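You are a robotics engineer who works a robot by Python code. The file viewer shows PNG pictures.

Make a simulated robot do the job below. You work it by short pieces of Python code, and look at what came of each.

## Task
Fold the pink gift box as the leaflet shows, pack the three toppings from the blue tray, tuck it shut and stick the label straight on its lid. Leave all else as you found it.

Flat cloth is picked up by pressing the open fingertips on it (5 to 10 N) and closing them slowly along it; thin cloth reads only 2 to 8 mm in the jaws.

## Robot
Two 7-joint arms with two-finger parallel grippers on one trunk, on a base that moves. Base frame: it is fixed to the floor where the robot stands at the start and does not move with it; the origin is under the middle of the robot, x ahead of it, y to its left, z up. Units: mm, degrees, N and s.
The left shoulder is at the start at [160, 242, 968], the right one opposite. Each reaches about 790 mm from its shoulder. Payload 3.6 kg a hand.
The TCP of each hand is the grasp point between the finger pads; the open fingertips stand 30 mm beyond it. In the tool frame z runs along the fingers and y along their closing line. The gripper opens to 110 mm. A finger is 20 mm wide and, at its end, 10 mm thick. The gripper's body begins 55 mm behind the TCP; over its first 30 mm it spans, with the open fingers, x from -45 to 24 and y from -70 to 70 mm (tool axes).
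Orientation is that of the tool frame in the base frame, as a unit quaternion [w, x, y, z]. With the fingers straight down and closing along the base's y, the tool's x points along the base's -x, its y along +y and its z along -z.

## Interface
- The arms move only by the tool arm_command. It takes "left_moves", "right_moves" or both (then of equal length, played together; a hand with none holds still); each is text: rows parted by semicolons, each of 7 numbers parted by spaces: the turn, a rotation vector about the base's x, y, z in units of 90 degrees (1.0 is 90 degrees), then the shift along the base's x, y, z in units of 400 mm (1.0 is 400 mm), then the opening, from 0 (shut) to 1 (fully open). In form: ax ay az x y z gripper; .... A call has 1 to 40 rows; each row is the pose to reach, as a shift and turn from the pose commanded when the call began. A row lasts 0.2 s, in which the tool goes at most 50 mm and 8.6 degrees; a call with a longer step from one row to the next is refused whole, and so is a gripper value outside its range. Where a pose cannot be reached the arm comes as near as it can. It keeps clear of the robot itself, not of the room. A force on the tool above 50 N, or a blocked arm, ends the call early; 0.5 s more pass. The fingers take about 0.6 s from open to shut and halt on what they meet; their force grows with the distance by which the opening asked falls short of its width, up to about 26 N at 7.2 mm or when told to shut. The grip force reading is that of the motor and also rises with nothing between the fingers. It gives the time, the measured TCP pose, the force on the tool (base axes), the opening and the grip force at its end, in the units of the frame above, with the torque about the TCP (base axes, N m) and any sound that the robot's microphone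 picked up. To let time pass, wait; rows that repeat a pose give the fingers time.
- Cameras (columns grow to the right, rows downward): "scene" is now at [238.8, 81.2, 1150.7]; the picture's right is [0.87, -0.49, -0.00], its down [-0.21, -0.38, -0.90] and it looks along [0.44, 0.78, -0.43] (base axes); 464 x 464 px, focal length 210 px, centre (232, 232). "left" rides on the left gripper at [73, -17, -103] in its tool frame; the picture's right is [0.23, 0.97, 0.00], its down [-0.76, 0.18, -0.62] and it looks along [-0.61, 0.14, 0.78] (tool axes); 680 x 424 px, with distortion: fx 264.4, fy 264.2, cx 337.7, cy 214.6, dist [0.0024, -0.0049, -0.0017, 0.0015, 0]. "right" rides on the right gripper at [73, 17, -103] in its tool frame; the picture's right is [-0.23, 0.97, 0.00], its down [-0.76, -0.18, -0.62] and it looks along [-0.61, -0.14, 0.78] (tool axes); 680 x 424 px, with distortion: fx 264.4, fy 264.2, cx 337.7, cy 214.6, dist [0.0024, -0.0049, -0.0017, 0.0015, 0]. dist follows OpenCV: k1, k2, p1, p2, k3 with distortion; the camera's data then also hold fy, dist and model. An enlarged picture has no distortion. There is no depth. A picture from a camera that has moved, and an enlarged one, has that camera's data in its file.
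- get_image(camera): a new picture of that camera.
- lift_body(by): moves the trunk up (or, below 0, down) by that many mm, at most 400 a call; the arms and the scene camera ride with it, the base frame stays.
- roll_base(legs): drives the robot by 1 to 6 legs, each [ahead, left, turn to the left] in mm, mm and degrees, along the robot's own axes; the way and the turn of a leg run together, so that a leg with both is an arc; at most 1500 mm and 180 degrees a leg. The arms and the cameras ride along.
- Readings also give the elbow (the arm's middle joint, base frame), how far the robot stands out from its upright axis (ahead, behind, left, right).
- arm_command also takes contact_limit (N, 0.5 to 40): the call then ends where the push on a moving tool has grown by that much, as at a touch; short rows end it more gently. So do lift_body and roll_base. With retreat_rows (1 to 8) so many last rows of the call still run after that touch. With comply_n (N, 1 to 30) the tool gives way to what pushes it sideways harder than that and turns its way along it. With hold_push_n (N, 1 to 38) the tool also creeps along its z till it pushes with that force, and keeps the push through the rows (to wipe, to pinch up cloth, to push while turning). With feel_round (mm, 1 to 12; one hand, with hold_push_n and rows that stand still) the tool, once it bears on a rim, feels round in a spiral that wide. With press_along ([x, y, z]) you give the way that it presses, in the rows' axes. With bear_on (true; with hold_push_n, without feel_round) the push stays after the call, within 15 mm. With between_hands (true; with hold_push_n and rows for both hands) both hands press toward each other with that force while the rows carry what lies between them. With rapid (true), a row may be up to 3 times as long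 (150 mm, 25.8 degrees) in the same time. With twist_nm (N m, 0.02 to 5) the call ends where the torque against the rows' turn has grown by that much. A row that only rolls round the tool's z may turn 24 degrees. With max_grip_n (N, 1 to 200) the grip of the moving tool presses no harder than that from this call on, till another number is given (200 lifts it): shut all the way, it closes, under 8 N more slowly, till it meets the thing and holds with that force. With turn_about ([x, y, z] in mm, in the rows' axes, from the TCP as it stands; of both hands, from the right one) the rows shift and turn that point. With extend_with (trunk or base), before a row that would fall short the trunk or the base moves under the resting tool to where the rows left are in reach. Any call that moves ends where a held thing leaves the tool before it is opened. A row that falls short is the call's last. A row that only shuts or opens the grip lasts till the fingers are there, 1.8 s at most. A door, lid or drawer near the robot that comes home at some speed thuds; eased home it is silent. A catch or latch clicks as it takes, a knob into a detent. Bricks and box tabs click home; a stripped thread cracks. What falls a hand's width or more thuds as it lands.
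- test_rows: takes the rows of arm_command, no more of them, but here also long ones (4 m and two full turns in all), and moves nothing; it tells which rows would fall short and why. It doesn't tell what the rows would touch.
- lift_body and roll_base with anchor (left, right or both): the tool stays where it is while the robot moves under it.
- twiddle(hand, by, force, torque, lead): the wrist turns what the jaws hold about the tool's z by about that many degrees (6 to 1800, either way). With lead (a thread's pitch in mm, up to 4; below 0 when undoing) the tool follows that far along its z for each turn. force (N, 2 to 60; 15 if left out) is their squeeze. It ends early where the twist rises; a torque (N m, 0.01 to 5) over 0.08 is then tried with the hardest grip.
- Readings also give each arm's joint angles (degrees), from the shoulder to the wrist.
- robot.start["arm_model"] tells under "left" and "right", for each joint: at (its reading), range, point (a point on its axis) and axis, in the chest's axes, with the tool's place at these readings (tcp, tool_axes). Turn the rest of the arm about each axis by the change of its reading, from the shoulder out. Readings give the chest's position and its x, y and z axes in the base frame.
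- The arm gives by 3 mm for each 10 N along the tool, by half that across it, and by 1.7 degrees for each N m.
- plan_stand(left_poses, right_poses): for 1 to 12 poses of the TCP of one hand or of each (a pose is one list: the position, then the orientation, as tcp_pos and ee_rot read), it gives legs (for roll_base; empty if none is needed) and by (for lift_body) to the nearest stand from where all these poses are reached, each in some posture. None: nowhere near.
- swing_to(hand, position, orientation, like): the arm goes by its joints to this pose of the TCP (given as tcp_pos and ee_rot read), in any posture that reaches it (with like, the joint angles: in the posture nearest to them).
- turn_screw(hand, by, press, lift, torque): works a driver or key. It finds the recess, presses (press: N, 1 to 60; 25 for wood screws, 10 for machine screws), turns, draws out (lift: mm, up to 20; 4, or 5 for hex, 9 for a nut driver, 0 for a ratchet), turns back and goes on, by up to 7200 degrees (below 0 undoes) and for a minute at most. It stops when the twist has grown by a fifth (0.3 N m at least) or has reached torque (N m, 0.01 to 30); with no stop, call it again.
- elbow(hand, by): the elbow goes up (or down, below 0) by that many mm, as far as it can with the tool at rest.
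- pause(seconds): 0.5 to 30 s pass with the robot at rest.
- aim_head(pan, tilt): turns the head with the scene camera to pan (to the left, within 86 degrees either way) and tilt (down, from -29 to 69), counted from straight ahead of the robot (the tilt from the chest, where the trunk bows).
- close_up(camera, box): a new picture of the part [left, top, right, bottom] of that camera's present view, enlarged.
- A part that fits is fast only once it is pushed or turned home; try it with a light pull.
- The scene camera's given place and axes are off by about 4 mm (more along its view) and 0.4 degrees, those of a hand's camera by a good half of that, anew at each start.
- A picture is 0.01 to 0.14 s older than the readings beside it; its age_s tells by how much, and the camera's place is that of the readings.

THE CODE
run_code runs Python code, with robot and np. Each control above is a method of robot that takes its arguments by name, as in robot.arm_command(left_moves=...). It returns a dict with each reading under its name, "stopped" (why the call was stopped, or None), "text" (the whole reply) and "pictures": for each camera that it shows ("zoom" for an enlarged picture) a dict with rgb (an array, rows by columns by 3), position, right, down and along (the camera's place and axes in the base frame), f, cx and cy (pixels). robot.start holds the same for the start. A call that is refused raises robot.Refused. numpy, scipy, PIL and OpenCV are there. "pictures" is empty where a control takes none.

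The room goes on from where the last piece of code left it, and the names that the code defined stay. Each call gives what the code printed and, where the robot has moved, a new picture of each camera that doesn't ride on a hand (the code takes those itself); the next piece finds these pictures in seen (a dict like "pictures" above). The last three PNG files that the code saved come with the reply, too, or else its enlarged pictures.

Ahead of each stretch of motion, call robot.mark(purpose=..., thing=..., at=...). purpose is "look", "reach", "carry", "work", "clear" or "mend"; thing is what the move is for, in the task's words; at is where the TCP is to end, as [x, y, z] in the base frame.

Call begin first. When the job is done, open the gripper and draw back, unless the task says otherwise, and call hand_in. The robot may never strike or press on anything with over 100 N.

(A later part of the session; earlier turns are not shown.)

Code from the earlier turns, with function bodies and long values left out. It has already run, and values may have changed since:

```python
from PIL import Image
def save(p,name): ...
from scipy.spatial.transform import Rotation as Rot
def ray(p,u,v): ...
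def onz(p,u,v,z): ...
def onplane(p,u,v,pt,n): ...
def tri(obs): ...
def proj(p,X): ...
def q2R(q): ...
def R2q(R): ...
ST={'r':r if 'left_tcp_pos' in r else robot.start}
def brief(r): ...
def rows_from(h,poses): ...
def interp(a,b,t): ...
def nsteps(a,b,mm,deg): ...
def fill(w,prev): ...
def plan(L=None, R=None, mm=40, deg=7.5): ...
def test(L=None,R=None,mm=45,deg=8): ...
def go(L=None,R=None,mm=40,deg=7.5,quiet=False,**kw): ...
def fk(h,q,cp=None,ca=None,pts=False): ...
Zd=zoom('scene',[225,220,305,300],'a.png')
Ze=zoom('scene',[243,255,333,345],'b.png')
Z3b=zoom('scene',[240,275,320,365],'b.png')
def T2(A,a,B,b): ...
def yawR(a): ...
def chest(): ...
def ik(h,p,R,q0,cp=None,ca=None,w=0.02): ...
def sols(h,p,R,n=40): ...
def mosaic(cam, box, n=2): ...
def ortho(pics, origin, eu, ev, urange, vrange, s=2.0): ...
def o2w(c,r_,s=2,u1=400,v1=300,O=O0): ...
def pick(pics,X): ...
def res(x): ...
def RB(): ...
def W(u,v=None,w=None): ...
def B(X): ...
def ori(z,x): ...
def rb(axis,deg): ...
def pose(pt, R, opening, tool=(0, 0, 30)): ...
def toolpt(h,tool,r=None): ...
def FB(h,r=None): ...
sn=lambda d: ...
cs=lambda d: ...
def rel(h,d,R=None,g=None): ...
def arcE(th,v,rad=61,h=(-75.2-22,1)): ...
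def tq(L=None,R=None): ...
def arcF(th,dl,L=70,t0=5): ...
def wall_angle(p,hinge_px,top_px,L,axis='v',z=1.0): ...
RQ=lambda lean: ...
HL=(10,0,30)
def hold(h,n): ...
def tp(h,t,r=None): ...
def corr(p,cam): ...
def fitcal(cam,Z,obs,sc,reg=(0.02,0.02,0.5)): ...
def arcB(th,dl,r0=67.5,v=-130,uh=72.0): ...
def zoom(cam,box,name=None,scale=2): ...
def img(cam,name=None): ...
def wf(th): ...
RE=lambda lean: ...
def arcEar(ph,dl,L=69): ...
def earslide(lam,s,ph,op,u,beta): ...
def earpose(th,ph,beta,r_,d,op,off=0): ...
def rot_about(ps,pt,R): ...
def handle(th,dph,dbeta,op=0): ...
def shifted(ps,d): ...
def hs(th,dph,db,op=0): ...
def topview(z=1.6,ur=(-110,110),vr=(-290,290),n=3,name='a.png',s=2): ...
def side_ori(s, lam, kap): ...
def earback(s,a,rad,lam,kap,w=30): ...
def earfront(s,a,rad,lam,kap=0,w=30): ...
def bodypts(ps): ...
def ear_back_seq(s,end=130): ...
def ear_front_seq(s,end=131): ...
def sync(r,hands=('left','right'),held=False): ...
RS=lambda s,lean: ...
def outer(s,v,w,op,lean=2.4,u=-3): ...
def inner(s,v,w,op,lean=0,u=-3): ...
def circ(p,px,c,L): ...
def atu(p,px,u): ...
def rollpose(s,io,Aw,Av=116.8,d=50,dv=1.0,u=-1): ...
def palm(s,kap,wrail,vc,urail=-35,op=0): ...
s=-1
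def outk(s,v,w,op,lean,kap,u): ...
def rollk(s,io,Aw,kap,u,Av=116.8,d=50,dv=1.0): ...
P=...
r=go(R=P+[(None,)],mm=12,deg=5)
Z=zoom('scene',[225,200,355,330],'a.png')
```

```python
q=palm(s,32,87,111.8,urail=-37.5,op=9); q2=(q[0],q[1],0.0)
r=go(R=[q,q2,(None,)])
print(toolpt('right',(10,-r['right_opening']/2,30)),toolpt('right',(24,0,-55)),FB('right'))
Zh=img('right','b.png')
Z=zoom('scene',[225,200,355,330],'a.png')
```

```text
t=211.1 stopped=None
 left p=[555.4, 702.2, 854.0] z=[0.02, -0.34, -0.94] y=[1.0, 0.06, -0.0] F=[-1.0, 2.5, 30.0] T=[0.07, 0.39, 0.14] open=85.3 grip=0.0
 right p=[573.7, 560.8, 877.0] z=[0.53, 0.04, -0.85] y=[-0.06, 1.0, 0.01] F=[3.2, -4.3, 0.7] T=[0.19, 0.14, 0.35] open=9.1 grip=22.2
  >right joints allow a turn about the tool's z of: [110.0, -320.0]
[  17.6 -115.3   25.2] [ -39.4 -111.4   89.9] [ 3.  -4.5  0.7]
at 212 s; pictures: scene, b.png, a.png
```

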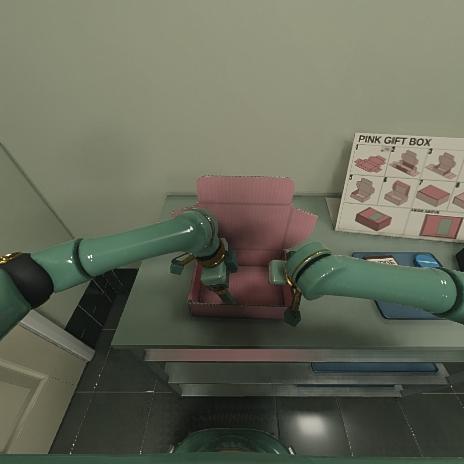

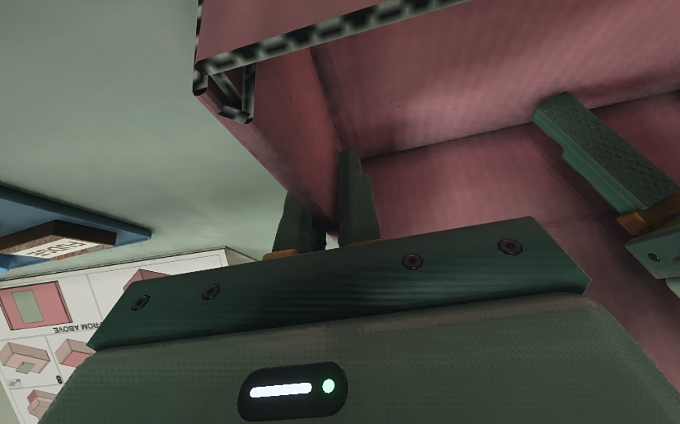

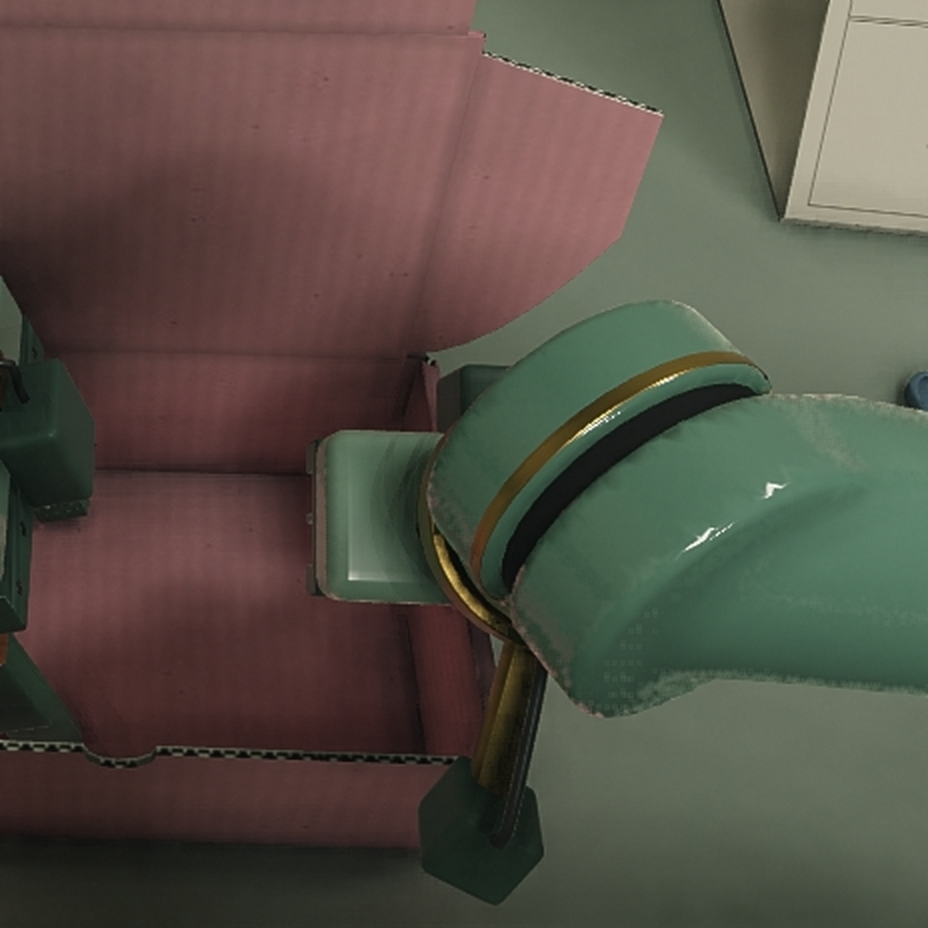

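```python
robot.mark(purpose='work',thing='right side wall tabs of the pink gift box',at=list(palm(s,32,73,112.6,urail=-37.5)[0]))
r=go(R=[palm(s,32,87,112.6,urail=-37.5),(None,)],max_grip_n=7,quiet=True)
print(toolpt('right',(24,0,-55)),FB('right'),r['right_opening'],r['right_gripper_force'])
r=go(R=[palm(s,32,61,112.6,urail=-37.5)],mm=3,contact_limit=34)
print(toolpt('right',(10,-r['right_opening']/2,30)),toolpt('right',(24,0,-55)),FB('right'))
Zh=img('right','b.png')
Z=zoom('scene',[225,200,355,330],'a.png')
```

```text
[ -39.4 -111.5   89.9] [ 2.4 -2.4  0.9] 9.1 8.9
  !! right is 12.9 off its aim
t=214.4 stopped=None
 left p=[555.4, 702.3, 854.0] z=[0.02, -0.34, -0.94] y=[1.0, 0.06, 0.0] F=[3.9, 3.1, 28.1] T=[0.01, 0.41, 0.1] open=85.3 grip=0.1
 right p=[573.4, 560.7, 860.7] z=[0.52, 0.03, -0.85] y=[-0.05, 1.0, 0.0] F=[-1.8, -3.1, 24.6] T=[-0.22, 0.78, -0.08] open=9.7 grip=7.8
  >right joints allow a turn about the tool's z of: [110.0, -320.0]
[  16.9 -115.8    8.9] [ -39.4 -111.    74.1] [-2.  -3.  24.6]
at 215 s; pictures: scene, b.png, a.png
```

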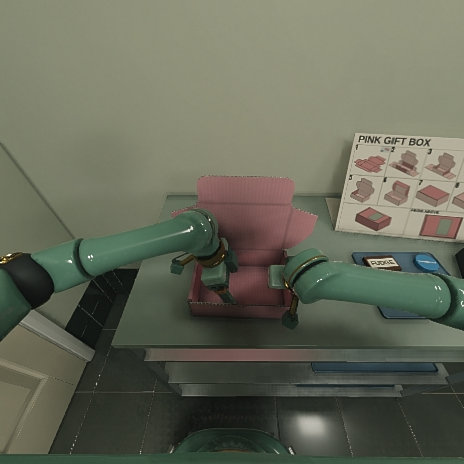

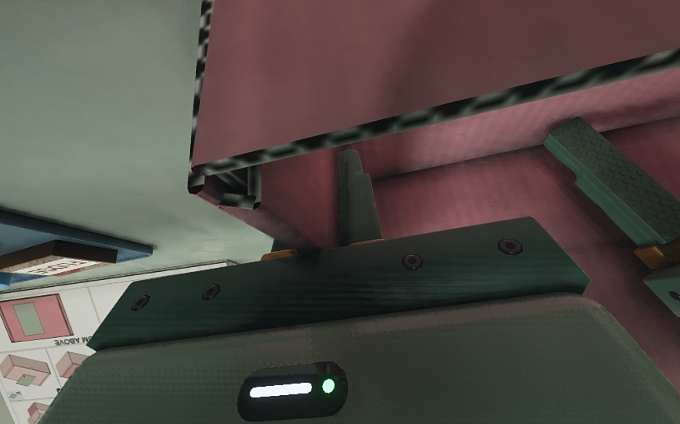

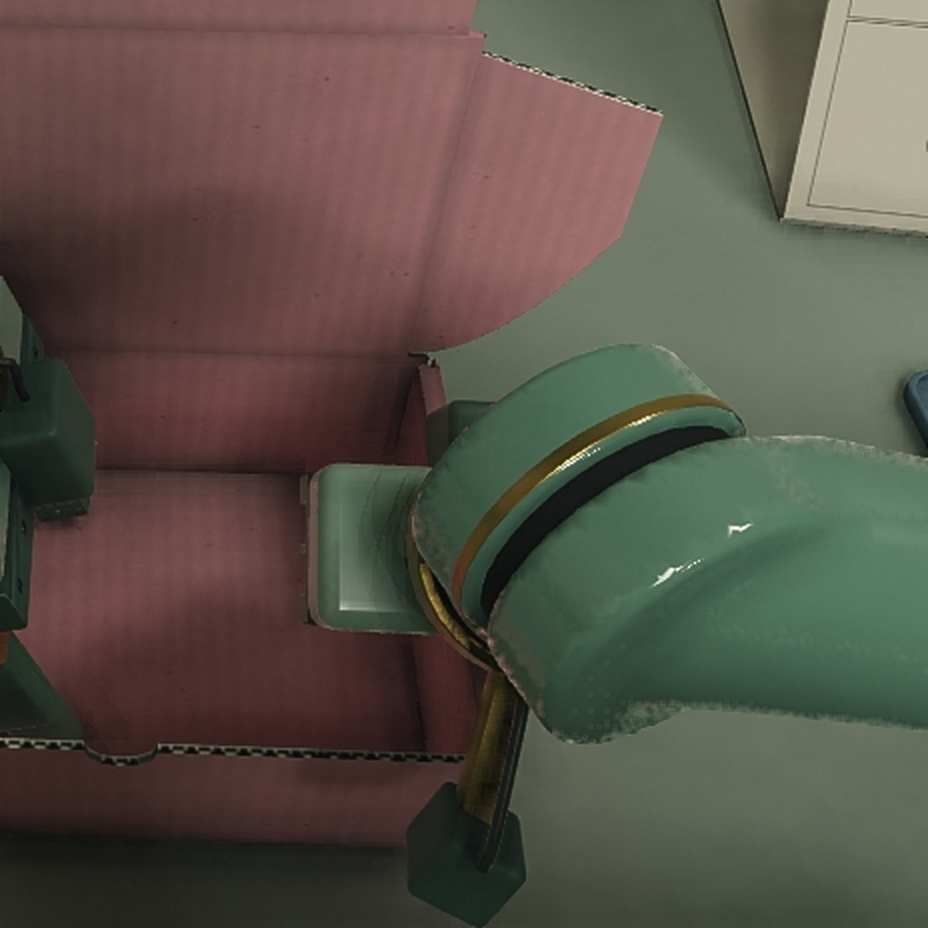

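```python
r=go(R=[palm(s,32,60,112.8,urail=-37.5),(None,),(None,),(None,)],max_grip_n=25)
print(toolpt('right',(10,-r['right_opening']/2,30)),toolpt('right',(24,0,-55)),FB('right'))
Zh=zoom('right',[160,100,400,280],'b.png',1.5)
Z=zoom('scene',[255,240,315,320],'a.png')
```

```text
!! right is 12.0 off its aim
t=216.0 stopped=None
 left p=[555.3, 702.3, 854.0] z=[0.02, -0.34, -0.94] y=[1.0, 0.06, 0.0] F=[4.4, 2.1, 28.0] T=[0.02, 0.39, 0.11] open=85.3 grip=0.0
 right p=[573.6, 559.5, 858.9] z=[0.52, 0.03, -0.86] y=[-0.06, 1.0, 0.0] F=[-1.6, -4.6, 25.0] T=[-0.16, 0.99, 0.05] open=9.3 grip=25.8
  >right joints allow a turn about the tool's z of: [110.0, -320.0]
  >heard: click, click
[  16.9 -116.9    7.1] [ -39.1 -112.4   72.5] [-1.8 -4.5 25. ]
at 216 s; pictures: scene, b.png, a.png
```

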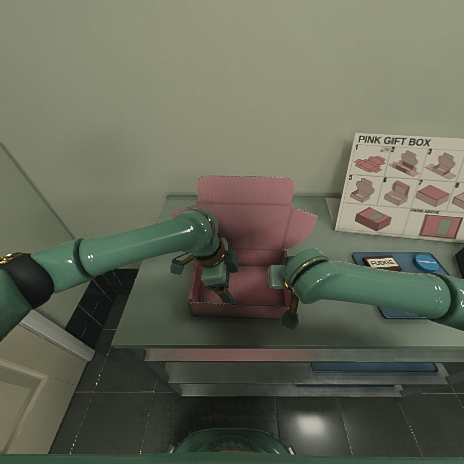

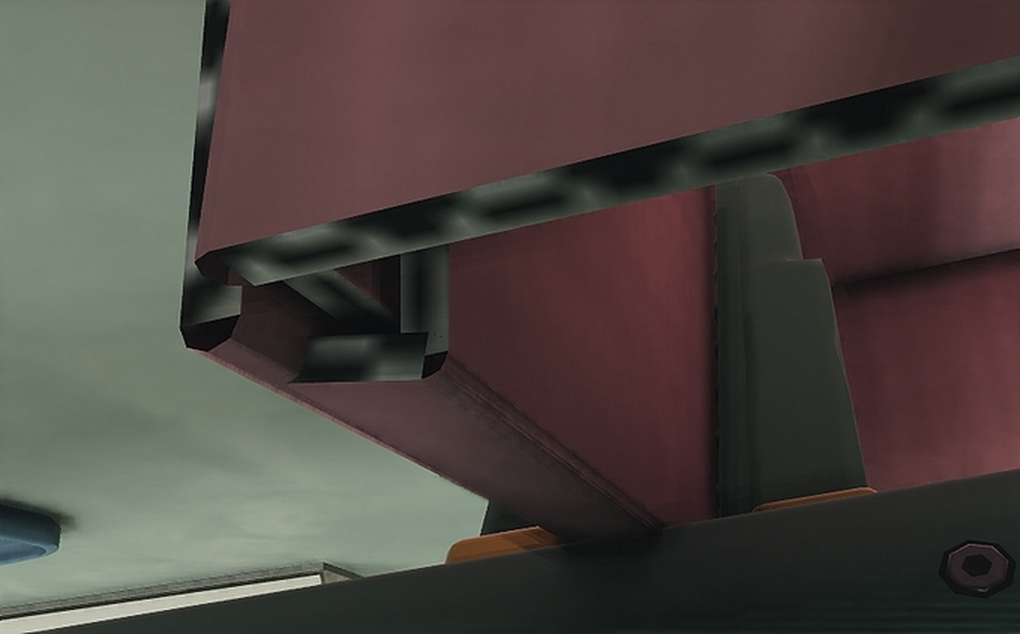

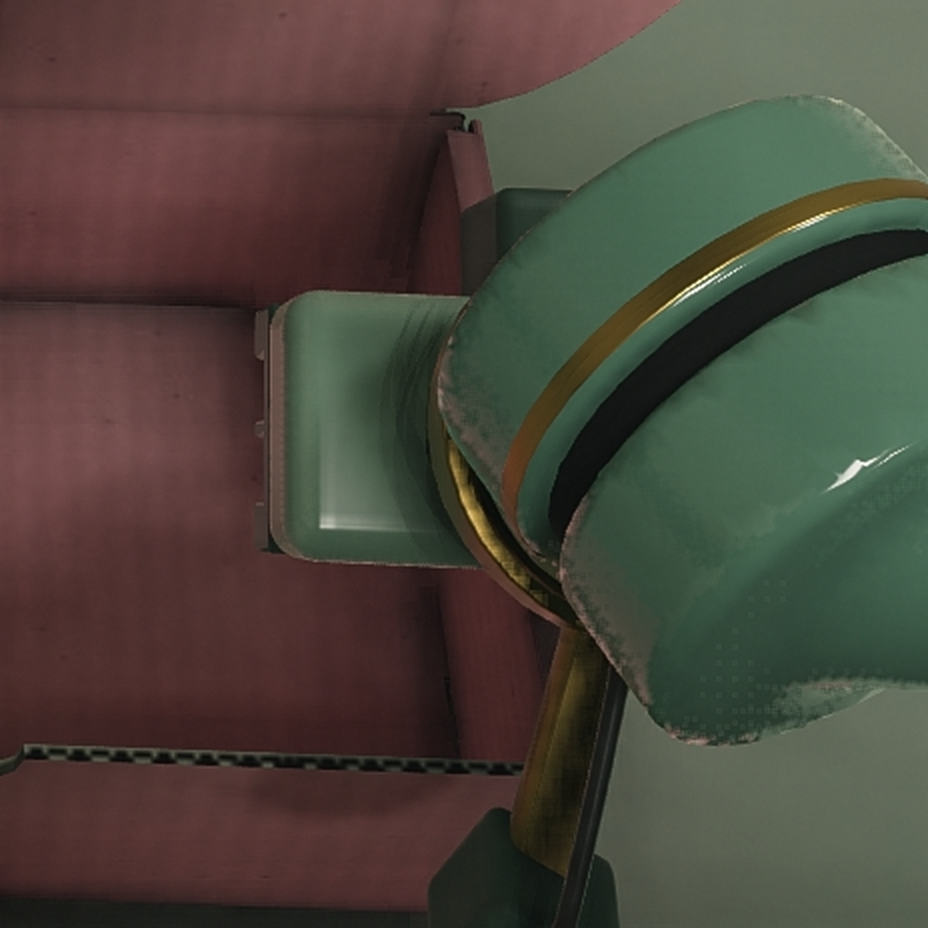

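```python
M=robot.start['arm_model']['right']
print(M)
print(ST['r']['text'])
Zt=zoom('scene',[165,165,325,325],'a.png')
```

```text
{'at': [136.29, 6.41, -69.15, 114.25, -102.39, 124.39, -108.41], 'range': [[-66.0, 170.0], [-23.0, 147.0], [-147.0, 147.0], [2.0, 144.0], [-164.0, 164.0], [-164.0, 164.0], [-172.0, 172.0]], 'point': [[19.3, -173.9, 0.0], [19.3, -241.9, 0.0], [83.5, -252.4, 67.3], [228.0, -249.7, 233.7], [202.4, -159.3, 256.4], [114.1, 15.5, 256.0], [135.7, 15.6, 205.4]], 'axis': [[0.0001, -1.0, -0.0002], [0.7234, 0.0002, -0.6905], [0.6862, -0.1117, 0.7188], [-0.7034, -0.3539, 0.6165], [-0.451, 0.8925, -0.0022], [-0.5595, 0.2757, -0.7816], [0.392, 0.0015, -0.92]], 'slides': [False, False, False, False, False, False, False], 'tcp': [188.6, 15.8, 81.2], 'tool_axes': [[-0.92, 0.0019, -0.392], [0.0011, 1.0, 0.0021], [0.392, 0.0015, -0.92]]}
time_s: 216.0
left_tcp_pos: [555.3, 702.3, 854.0]
left_ee_rot: [0.128, 0.675, 0.716, -0.12]
left_force: [4.4, 2.1, 28.0]
left_mean force: [4.06, 2.96, 27.55]
left_still pressing with: 28
left_ft_torque: [0.02, 0.39, 0.11]
left_opening: 85.3
left_gripper_force: 0.0
left_joint angles: [71.9, 23.5, -77.4, 100.5, 98.2, -90.4, 7.0]
left_elbow: [418.3, 1024.0, 1019.8]
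right_tcp_pos: [573.6, 559.5, 858.9]
right_ee_rot: [0.269, -0.027, 0.963, 0.008]
right_force: [-1.6, -4.6, 25.0]
right_mean force: [-1.6, -3.88, 25.11]
right_ft_torque: [-0.16, 0.99, 0.05]
right_opening: 9.3
right_gripper_force: 25.8
right_joint angles: [64.7, 38.8, -79.4, 125.4, 66.4, -112.4, 119.9]
right_elbow: [441.0, 269.2, 1007.7]
right joints allow a turn about the tool's z of: [110.0, -320.0]
trunk travel left (down, up): [-270.0, 493.0]
robot x, y, heading: [105.7, 651.1, 5.6]
stands out: [512.0, 304.0, 404.0, 481.0]
chest position: [165.2, 658.0, 1156.8]
chest axes: [[0.9802, 0.0966, -0.173], [-0.0982, 0.9952, -0.0002], [0.1722, 0.0172, 0.9849]]
head pan, tilt: [0.1, 45.0]
heard: click, click
at 216 s; pictures: a.png
```

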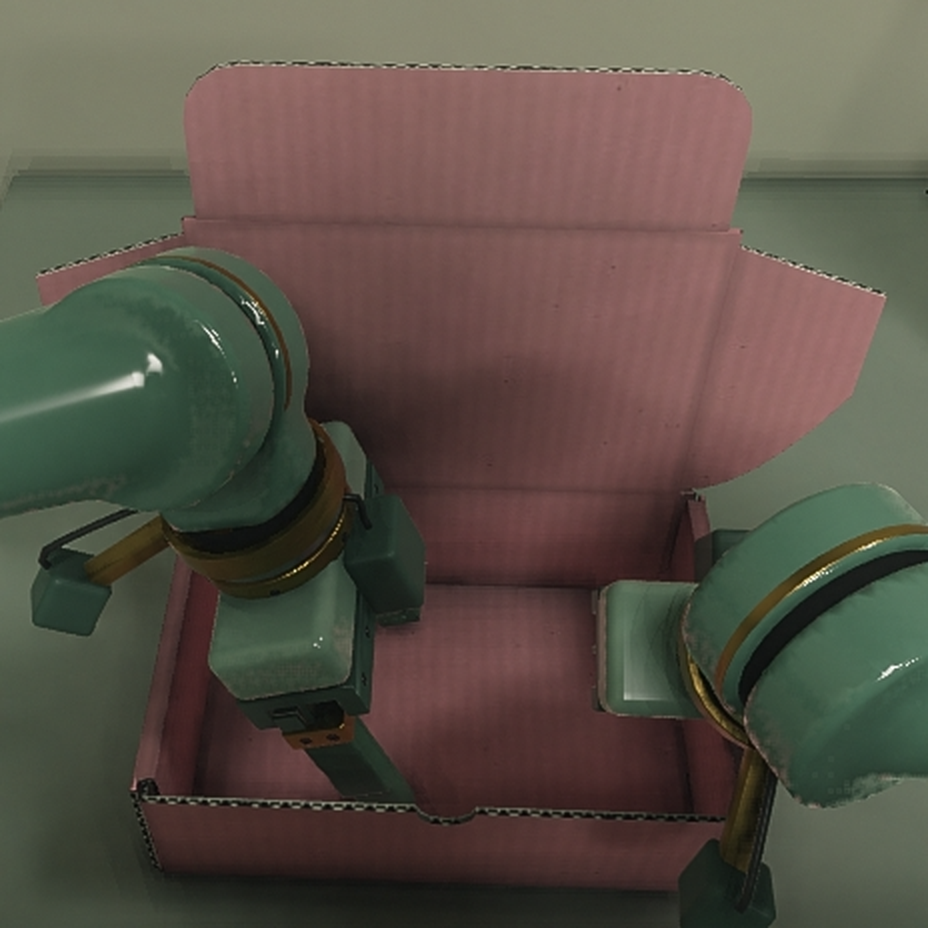

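```python
def cyl(p,px,c,L):
    o,d=ray(p,px[0]/2,px[1]/2); o=B(o); d=RB().inv().apply(d); a=np.array([o[0]-c[0],o[2]-c[1]]); b=d[[0,2]]
    ts=np.sort(np.roots([b@b,2*a@b,a@a-L*L]).real); return [(o+t*d).round(1).tolist() for t in ts]
print('base back crease',B(onz(Zt,250,586/2,823)).round(1), 'front bottom',B(onz(Zt,160/2,868/2,820.5)).round(1),B(onz(Zt,680/2,888/2,820.5)).round(1))
print('top',cyl(Zt,(460,66),(74,1),281))
print('crL',cyl(Zt,(183,217),(74,1),215),'crR',cyl(Zt,(741,231),(74,1),215))
print('hinge',cyl(Zt,(690,492),(74,1),71.5))
for u in (76,80,84,88):
    print(u,[atu(Zt,(x/2,y/2),u).round(1).tolist() for x,y in[(183,217),(741,231),(885,296),(853,395),(37,275)]])
for x,y in [(853,395),(825,421),(800,440),(775,458),(750,472),(725,483),(700,489)]: print(atu(Zt,(x/2,y/2),77).round(1))
for x,y in [(752,115),(745,92),(728,76),(705,72)]: print(atu(Zt,(x/2,y/2),86).round(1))
print('front top',[B(onz(Zt,x/2,y/2,821+71)).round(1) for x,y in[(150,800),(410,806),(478,812),(720,818)]])
```

```text
base back crease [ 72.1 -28.3   2. ] front bottom [-73.5 113.2  -0.5] [-72.  -98.4  -0.5]
top [[77.0, 2.9, 282.0], [315.8, -1.8, 144.1]]
crL [[78.2, 103.1, 216.0], [279.8, 154.8, 63.2]] crR [[79.2, -102.8, 215.9], [279.3, -165.0, 64.7]]
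hinge [[76.0, -108.7, 72.5], [145.0, -131.5, -7.6]]
76 [[76.0, 102.5, 217.6], [76.0, -101.9, 218.3], [76.0, -161.7, 189.7], [76.0, -163.9, 136.6], [76.0, 163.2, 187.6]]
80 [[80.0, 103.5, 214.6], [80.0, -103.1, 215.3], [80.0, -163.6, 186.4], [80.0, -165.8, 132.7], [80.0, 164.9, 184.3]]
84 [[84.0, 104.6, 211.5], [84.0, -104.3, 212.3], [84.0, -165.6, 183.0], [84.0, -167.7, 128.8], [84.0, 166.6, 180.9]]
88 [[88.0, 105.6, 208.5], [88.0, -105.6, 209.3], [88.0, -167.5, 179.7], [88.0, -169.7, 124.8], [88.0, 168.3, 177.5]]
[  77.  -164.4  135.6]
[  77.  -156.9  119.8]
[  77.  -149.4  107.7]
[  77.  -141.5   95.8]
[  77.  -132.7   86.1]
[  77.  -123.3   78.2]
[  77.  -113.1   73.6]
[ 86.  -98.6 260.6]
[ 86.  -94.4 269.5]
[ 86.  -87.5 275.4]
[ 86.  -79.6 276.7]
front top [array([-79.3, 106.3,  71. ]), array([-77.3,  11.6,  71. ]), array([-78.5, -13. ,  71. ]), array([ -76.7, -100.1,   71. ])]
at 216 s; pictures: none, as the robot has not moved
```

```python
def tuckpose(th,gam,op,cr=(79,215.5),d=35,v=-70,back=0):
    et=np.array([-sn(th),0,cs(th)]); root=cs(gam)*et+sn(gam)*np.array([0,-1.,0]); x=-sn(gam)*et+cs(gam)*np.array([0,-1.,0])
    pt=np.array([cr[0],v,cr[1]])+d*et+back*root
    return pose(pt,ori(-root,x),op)
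def chain(h,P,q0=None,dx=(0,0,0),show=True):
    q=np.array(ST['r'][h+'_joint angles']) if q0 is None else q0
    cp,ca=chest(); cp=np.array(cp)+RB().apply(dx)
    for p in P:
        q,e1,e2,el=ik(h,p[0],p[1],q,cp,ca)
        if show: print(np.round(q).astype(int).tolist(),round(e1,1),round(e2,1),B(el).round())
    return q
for gam in(30,45,60):
    print(gam)
    q=chain('right',[shifted(palm(-1,32,87,112),[-30,0,90]),tuckpose(-2,gam,30,back=60)],show=False)
    chain('right',[tuckpose(th,gam,0) for th in(-2,20,40,60,80,95,108)],q)
```

```text
30
[76, 19, -28, 90, 146, -155, 36] 0.0 0.0 [ -74. -307.  236.]
[64, 14, -18, 113, 131, -161, 34] 0.0 0.0 [ -96. -290.  178.]
[50, 3, -10, 130, 110, -164, 17] 0.0 0.0 [-139. -234.  113.]
[35, 5, -13, 142, 66, -122, -29] 0.0 0.0 [-206. -247.   61.]
[17, 12, -17, 144, 37, -76, -59] 2.7 0.2 [-293. -286.   32.]
[8, 16, -19, 140, 21, -43, -75] 0.0 0.0 [-344. -309.   29.]
[4, 18, -20, 132, 11, -16, -86] 0.0 0.0 [-361. -321.   32.]
45
[66, 14, -13, 93, 141, -151, 30] 0.0 0.0 [ -92. -292.  187.]
[56, 7, -3, 113, 130, -158, 22] 0.0 0.0 [-118. -257.  139.]
[46, -7, 6, 127, 117, -164, 2] 0.0 0.0 [-159. -188.   99.]
[35, -23, 13, 136, 89, -144, -47] 0.0 0.0 [-220. -111.   82.]
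[20, -23, 13, 139, 77, -109, -90] 0.0 0.0 [-289. -113.   52.]
[12, -23, 14, 135, 81, -91, -119] 0.0 0.0 [-329. -115.   44.]
[9, -23, 15, 128, 92, -82, -143] 0.0 0.0 [-345. -117.   42.]
60
[58, 7, 2, 95, 139, -151, 24] 0.0 0.0 [-112. -259.  147.]
[51, -2, 10, 110, 134, -159, 13] 0.0 0.0 [-135. -218.  117.]
[45, -12, 17, 120, 128, -164, -6] 0.0 0.0 [-165. -166.   98.]
[39, -23, 24, 127, 116, -157, -41] 0.0 0.0 [-201. -115.   91.]
[30, -23, 24, 128, 103, -130, -83] 0.0 0.0 [-245. -116.   67.]
[24, -23, 24, 126, 103, -118, -109] 0.0 0.0 [-270. -118.   56.]
[22, -23, 25, 121, 108, -112, -129] 0.0 0.0 [-282. -119.   52.]
at 216 s; pictures: none, as the robot has not moved
```

```python
def tql(L=None,R=None):
    o={h:w for h,w in(('left',L),('right',R)) if w is not None}
    t=robot.test_rows(**{h+'_moves':rows_from(h,o[h]) for h in o}); return t['text'][:600]
for gam in(30,45,60):
    P=[palm(-1,32,87,112.6,-37.5,30),shifted(palm(-1,32,87,112.6,-37.5,30),[-20,0,80]),tuckpose(-2,gam,30,back=60)]+[tuckpose(th,gam,0) for th in(-2,10,20,30,40,50,60,70,80,90,100,108)]
    print(gam,tql(R=P))
```

```text
30 right hand would fall short: row 11, 12, 13, 14 (row 11: joint 4 at its end (1 is at the shoulder); short by 6.0 mm and 5.0 degrees; another posture of the arm reaches the last pose; with extend_with the robot looks for a place from which the rows are in reach)
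45 every row is in reach
60 every row is in reach
at 216 s; pictures: scene
```

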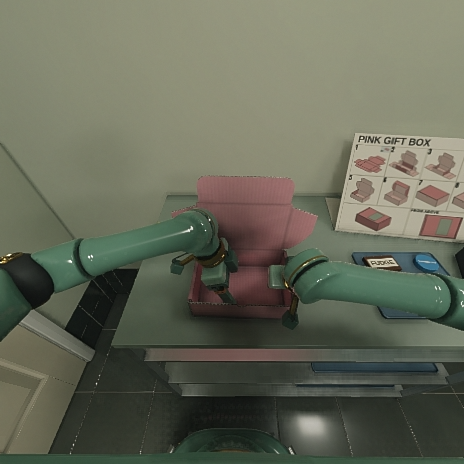

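```python
from scipy.spatial.transform import Slerp
def sl(Ra,Rb,t): return Slerp([0,1],Rot.concatenate([Ra,Rb]))(t)
GAM=50
a=palm(-1,32,80,112.6,-37.5,0); b=palm(-1,32,88,112.6,-37.5,30)
robot.mark(purpose='clear',thing='right side wall of the pink gift box',at=list(shifted(b,[-15,0,70])[0]))
r=go(R=[a,b,(None,),shifted(b,[-15,0,70])],mm=[20,20,20,36],max_grip_n=200,quiet=True); print(r['stopped'],FB('right'),r['right_opening'])
pre=tuckpose(-2,GAM,36,back=55)
R0_=b[1]
P=[pose([-2,-118,170],sl(R0_,pre[1],0.33),36),pose([8,-124,250],sl(R0_,pre[1],0.68),36),pose([48,-118,288],sl(R0_,pre[1],0.9),36),pre]
print(tq(R=P))
robot.mark(purpose='reach',thing='tuck flap of the pink gift box',at=list(tuckpose(-2,GAM,0)[0]))
r=go(R=P)
Zh=img('right','b.png')
Zt=zoom('scene',[165,150,345,330],'a.png')
```

```text
None [-0.7 -1.   0.5] 30.1
every row is in reach
t=221.2 stopped=None
 left p=[555.5, 701.2, 854.0] z=[0.02, -0.34, -0.94] y=[1.0, 0.06, 0.0] F=[0.9, 4.7, 27.1] T=[0.09, 0.34, 0.06] open=85.7 grip=0.1
 right p=[646.1, 543.1, 1127.4] z=[-0.07, 0.77, -0.64] y=[-1.0, -0.06, 0.04] F=[0.2, 0.4, 0.1] T=[-0.02, 0.02, -0.01] open=36.3 grip=0.1
  >right joints allow a turn about the tool's z of: [200.0, -210.0]
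at 221 s; pictures: scene, b.png, a.png
```

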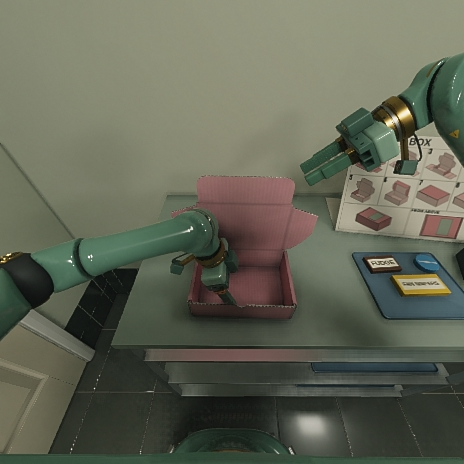

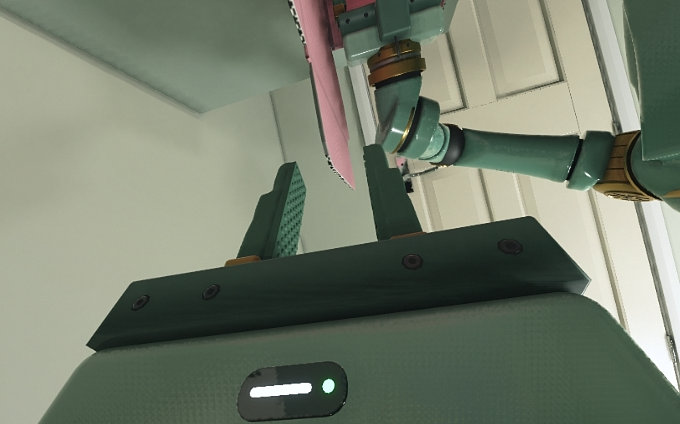

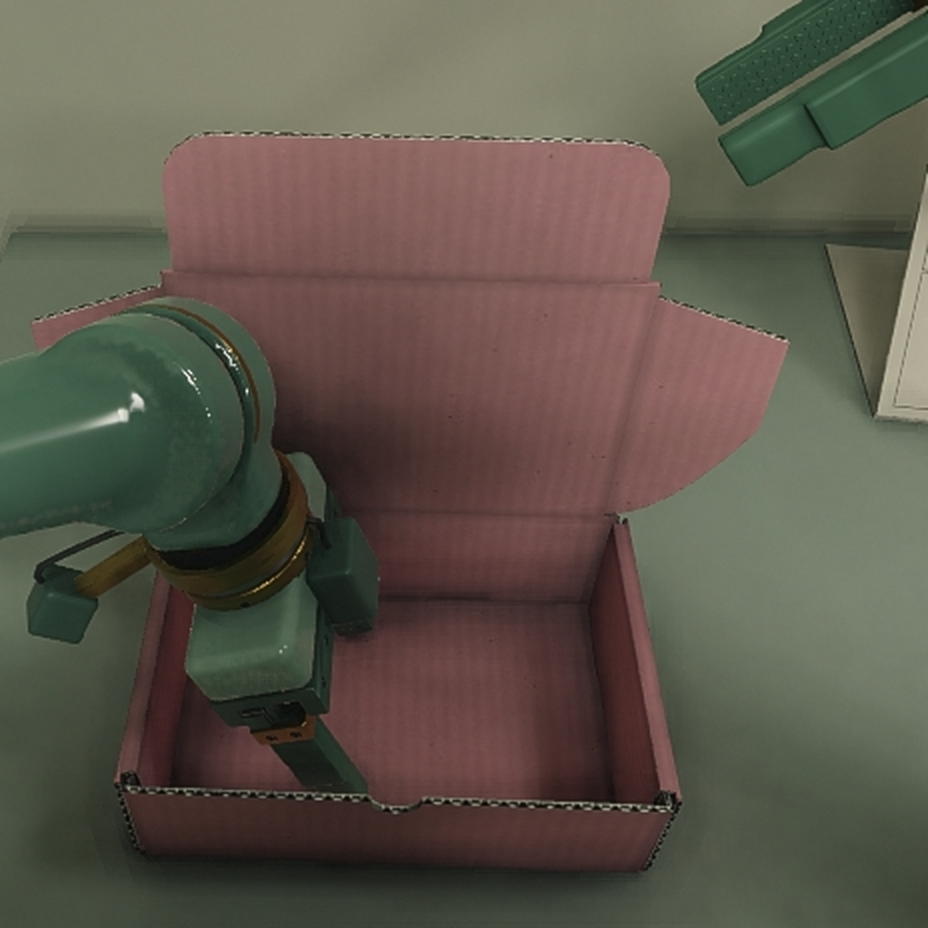

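```python
def atv(p,px,v): return B(onplane(p,*px,W(0,v,0),RB().apply([0,1,0])))
for px in[(324,140),(315,98),(305,50)]: print(atv(Zh,px,-99.5).round(1))
print(atv(Zh,(331,168),-80).round(1),atv(Zh,(353,189),85).round(1))
print(toolpt('right',(0,0,30)))
ZT=zoom('scene',[350,225,464,339],'a.png')
```

```text
[ 83.3 -99.5 268.1]
[ 83.3 -99.5 241.3]
[ 83.1 -99.5 210.4]
[ 85.2 -80.  281.6] [ 83.6  85.  279.1]
[  80.6 -109.5  287.2]
at 221 s; pictures: a.png
```

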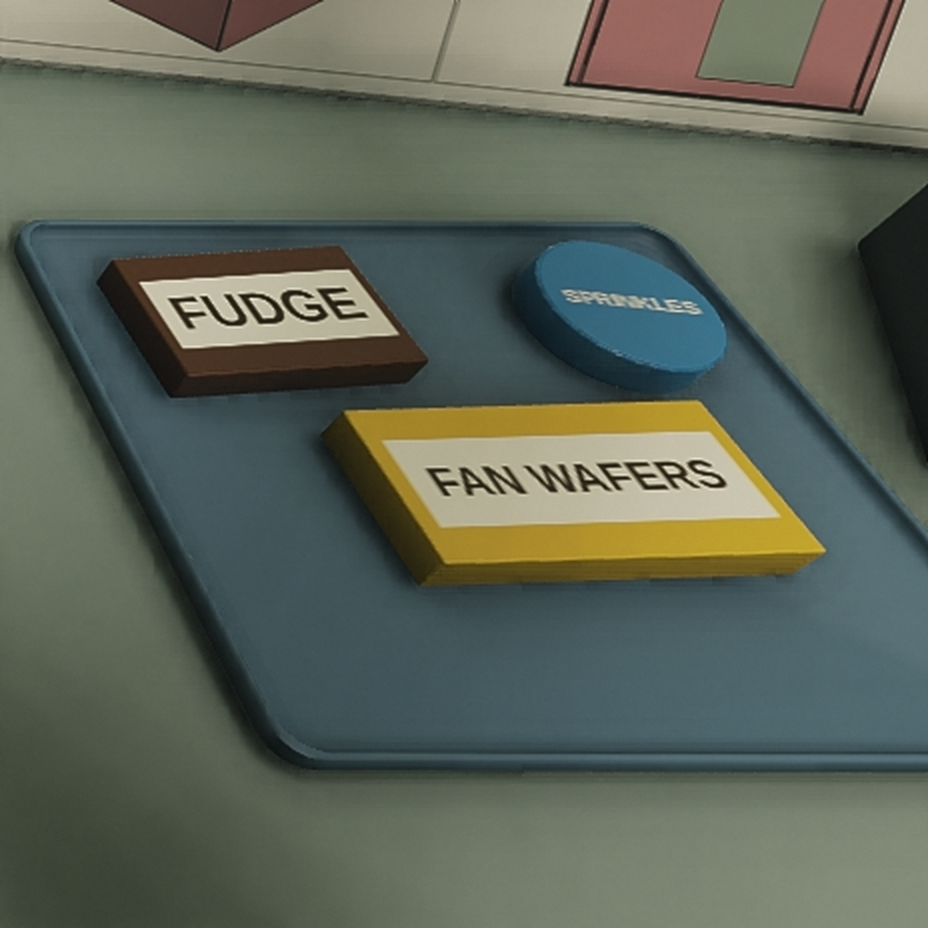

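```python
sync(ST['r'],['left'])
RL=side_ori(1,22,0)
CR=(82.5,215.5)
L=[pose([-3,45,30],RL,80,HL),pose([-10,70,78],RL,70,HL),pose([-22,105,88],RL,66,HL),pose([-24,112,76],RL,66,HL)]
print(tq(L=L))
robot.mark(purpose='reach',thing='pink gift box (hold its left wall)',at=list(L[-1][0]))
Rr=[tuckpose(-2,GAM,36,CR,back=bk) for bk in(45,25,5,0)]
r=go(L=L,R=Rr,mm=35)
print(toolpt('left',HL))
r=hold('left',22)
Zt=zoom('scene',[140,150,340,350],'a.png')
```

```text
every row is in reach
t=223.7 stopped=None
 left p=[526.9, 785.2, 927.5] z=[0.02, -0.37, -0.93] y=[1.0, 0.04, 0.0] F=[-1.3, -0.7, 3.6] T=[-0.01, 0.15, -0.02] open=66.6 grip=0.5
 right p=[645.4, 584.7, 1091.6] z=[-0.06, 0.77, -0.64] y=[-1.0, -0.05, 0.04] F=[0.6, 0.2, 0.6] T=[-0.06, -0.02, 0.02] open=36.3 grip=0.1
  >left joints allow a turn about the tool's z of: [190.0, -170.0]
  >right joints allow a turn about the tool's z of: [210.0, -210.0]
[-24.5 113.9  74.9]
  !! left is 7.7 off its aim
hold left None [-25.3 112.6  72.3] [ 1.1  0.  20.2]
at 225 s; pictures: scene, a.png
```

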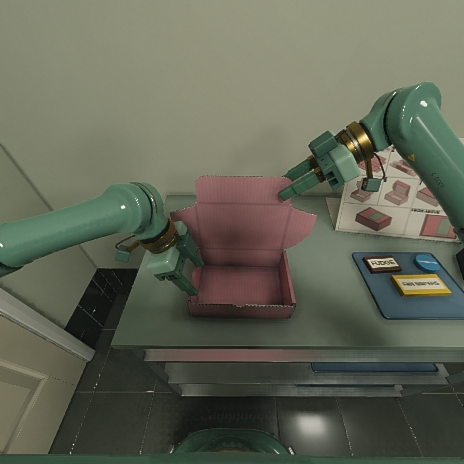

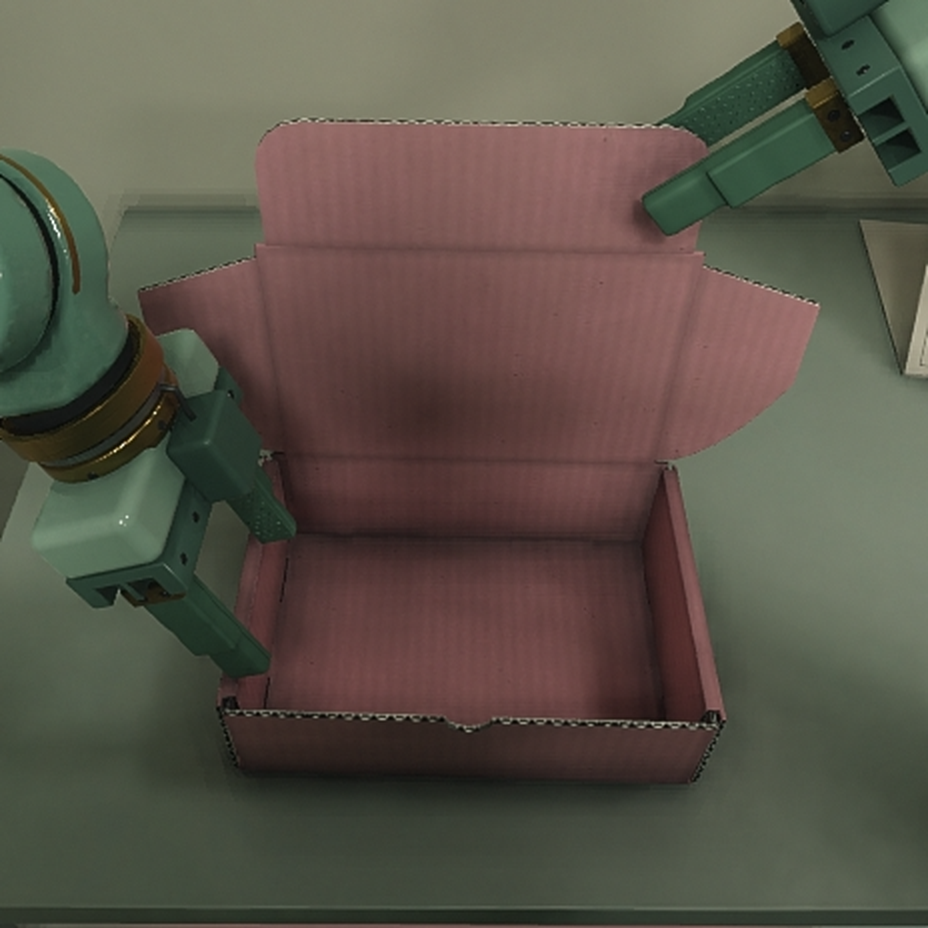

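```python
robot.mark(purpose='work',thing='tuck flap of the pink gift box',at=list(tuckpose(103,GAM,0,CR)[0]))
P=[tuckpose(-2,GAM,0,CR),(None,)]+[tuckpose(th,GAM,0,CR) for th in np.linspace(4,103,16)]
print(tq(R=P))
r=go(R=P)
print(FB('right'),FB('left'))
Zt=zoom('scene',[140,150,340,350],'a.png')
Zh=img('right','b.png')
```

```text
every row is in reach
t=229.4 stopped=None
 left p=[526.5, 784.1, 924.7] z=[0.01, -0.37, -0.93] y=[1.0, 0.04, -0.01] F=[1.6, -0.7, 21.6] T=[-0.09, 0.67, -0.06] open=66.2 grip=0.0
 right p=[589.7, 579.8, 1027.0] z=[0.57, 0.81, 0.14] y=[0.22, 0.01, -0.98] F=[-1.0, -0.6, -1.3] T=[-0.16, 0.2, 0.18] open=2.2 grip=25.8
  >right joints allow a turn about the tool's z of: [300.0, -210.0]
[-1.  -0.5 -1.3] [ 1.6 -0.8 21.6]
at 229 s; pictures: scene, a.png, b.png
```

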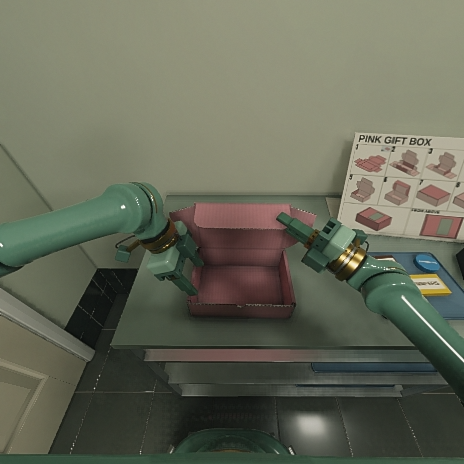

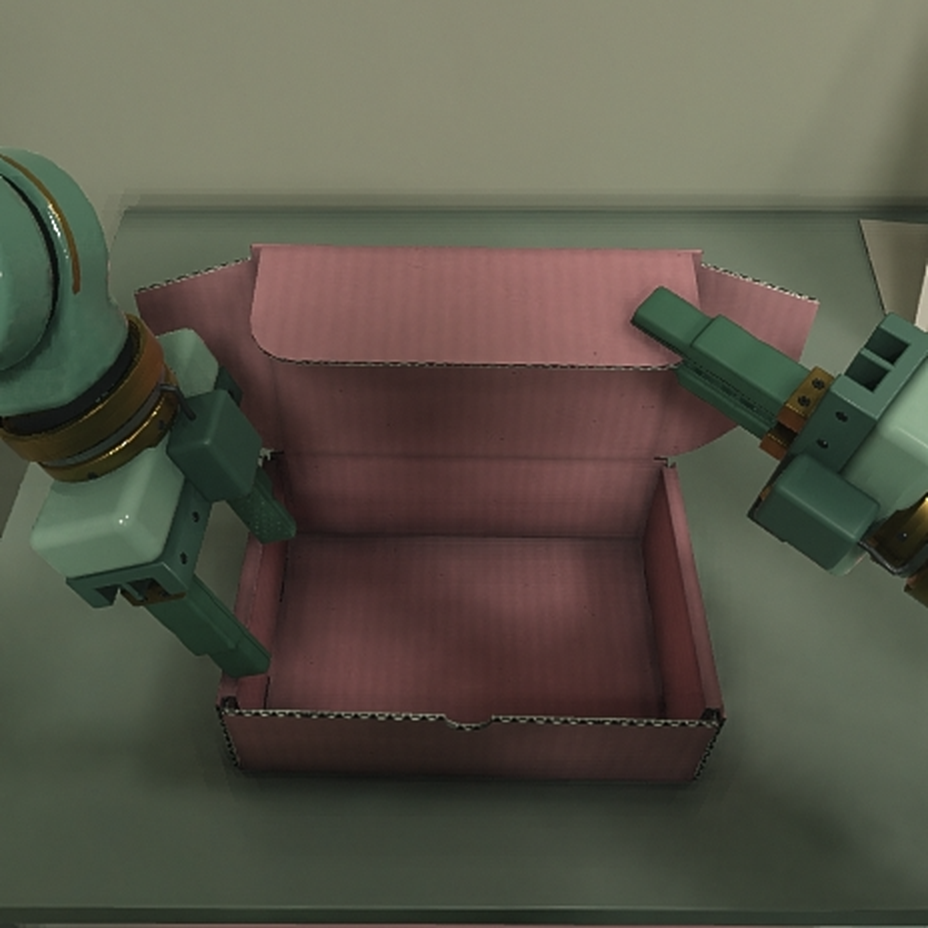

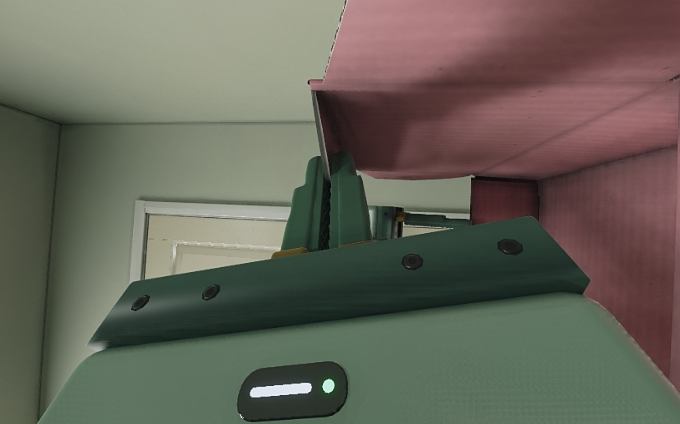

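```python
TOP={}
for nm,px in dict(fudge=[(110,261),(341,246),(429,360),(186,375)],wafers=[(343,410),(698,400),(826,549),(443,565)]).items():
    X=np.array([onz(ZT,x/2,y/2,837.5) for x,y in px]); Q=np.array([B(x) for x in X])
    lg=((Q[1]-Q[0])+(Q[2]-Q[3]))/2; sh=((Q[0]-Q[3])+(Q[1]-Q[2]))/2
    print(nm,X[:,:2].round().tolist(),Q.round(1).tolist(),'c',Q.mean(0).round(1),np.linalg.norm(lg).round(1),np.linalg.norm(sh).round(1),np.degrees(np.arctan2(lg[0],-lg[1])).round(1),np.degrees(np.arctan2(sh[1],sh[0])).round(1))
    TOP[nm]=(Q.mean(0),np.degrees(np.arctan2(lg[0],-lg[1])))
E=np.array([B(onz(ZT,x/2,y/2,837.5)) for x,y in[(535,272),(545,249),(575,240),(620,247),(670,270),(710,305),(727,345),(715,368),(680,374),(620,357),(565,320)]])
A=np.c_[2*E[:,:2],np.ones(len(E))]; c=np.linalg.lstsq(A,(E[:,:2]**2).sum(1),rcond=None)[0]; print('spr',c[:2],np.sqrt(c[2]+c[0]**2+c[1]**2),W(c[0],c[1],0))
TOP['sprinkles']=(np.array([c[0],c[1],16.5]),0)
print('rim',[B(onz(ZT,x/2,y/2,828)).round() for x,y in[(28,232),(95,385),(290,745),(650,228),(900,510),(600,760)]])
# heights from near vertical edges
for top,bot in[((186,375),(170,396)),((443,565),(421,585)),((826,549),(792,577))]:
    X=onz(ZT,top[0]/2,top[1]/2,837.5)
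    print([ (z,(proj(ZT,[X[0],X[1],z])*2).round()) for z in(826,824,822)],bot)
```

```text
fudge [[684.0, 330.0], [699.0, 247.0], [651.0, 239.0], [637.0, 321.0]] [[107.9, -347.4, 16.5], [118.4, -431.5, 16.5], [70.2, -437.0, 16.5], [60.4, -353.6, 16.5]] c [  89.2 -392.4   16.5] 84.4 48.1 6.9 6.9
wafers [[628.0, 276.0], [644.0, 159.0], [591.0, 151.0], [573.0, 270.0]] [[48.9, -398.7, 16.5], [58.2, -516.4, 16.5], [4.9, -521.1, 16.5], [-5.9, -401.8, 16.5]] c [  26.5 -459.5   16.5] 118.9 54.2 4.8 4.1
spr [  96.9 -517.8] 27.86440268287326 [682.3 159.2 821. ]
rim [array([ 128., -330.,    7.]), array([  62., -329.,    7.]), array([ -60., -337.,    7.]), array([ 140., -557.,    7.]), array([  26., -565.,    7.]), array([ -60., -422.,    7.])]
[(826, array([170., 395.])), (824, array([167., 398.])), (822, array([164., 402.]))] (170, 396)
[(826, array([421., 584.])), (824, array([418., 587.])), (822, array([414., 590.]))] (421, 585)
[(826, array([799., 568.])), (824, array([794., 571.])), (822, array([789., 574.]))] (792, 577)
at 229 s; pictures: none, as the robot has not moved
```

```python
pics={k:v for k,v in globals().items() if isinstance(v,dict) and 'rgb' in v and 'position' in v}
D=np.array([660,30,880.])
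for k,p in pics.items():
    try:
        x=proj(p,D); h,w=p['rgb'].shape[:2]
        if 0<x[0]<w and 0<x[1]<h and (D-p['position'])@np.array(p['along'])>0: print(k,np.round(p['position']),round(p['f']),x.round(),(h,w))
    except Exception as e: print(k,e)
```

```text
S1 [ 284.   25. 1157.] 210 [276. 289.] (464, 464)
R0 [ 276.   31. 1080.] 264 [397. 330.] (424, 680)
S2 [ 284.   25. 1157.] 210 [276. 289.] (464, 464)
Za [ 284.   25. 1157.] 610 [323. 426.] (464, 464)
Zd [ 284.   25. 1157.] 1219 [298. 402.] (464, 464)
Ze [ 284.   25. 1157.] 1084 [172. 177.] (464, 464)
S3 [ 186.   25. 1343.] 210 [274. 322.] (464, 464)
Z3b [ 186.   25. 1343.] 1084 [199. 244.] (464, 464)
pL [575. 764. 923.] 264 [288. 309.] (424, 680)
at 229 s; pictures: none, as the robot has not moved
```

```python
Image.fromarray(Z3b['rgb']).resize((928,928),Image.BICUBIC).save('a.png')
Image.fromarray(Zd['rgb']).resize((928,928),Image.BICUBIC).save('b.png')
Image.fromarray(Ze['rgb']).resize((928,928),Image.BICUBIC).save('c.png')
```

```text
at 229 s; pictures: a.png, b.png, c.png
```

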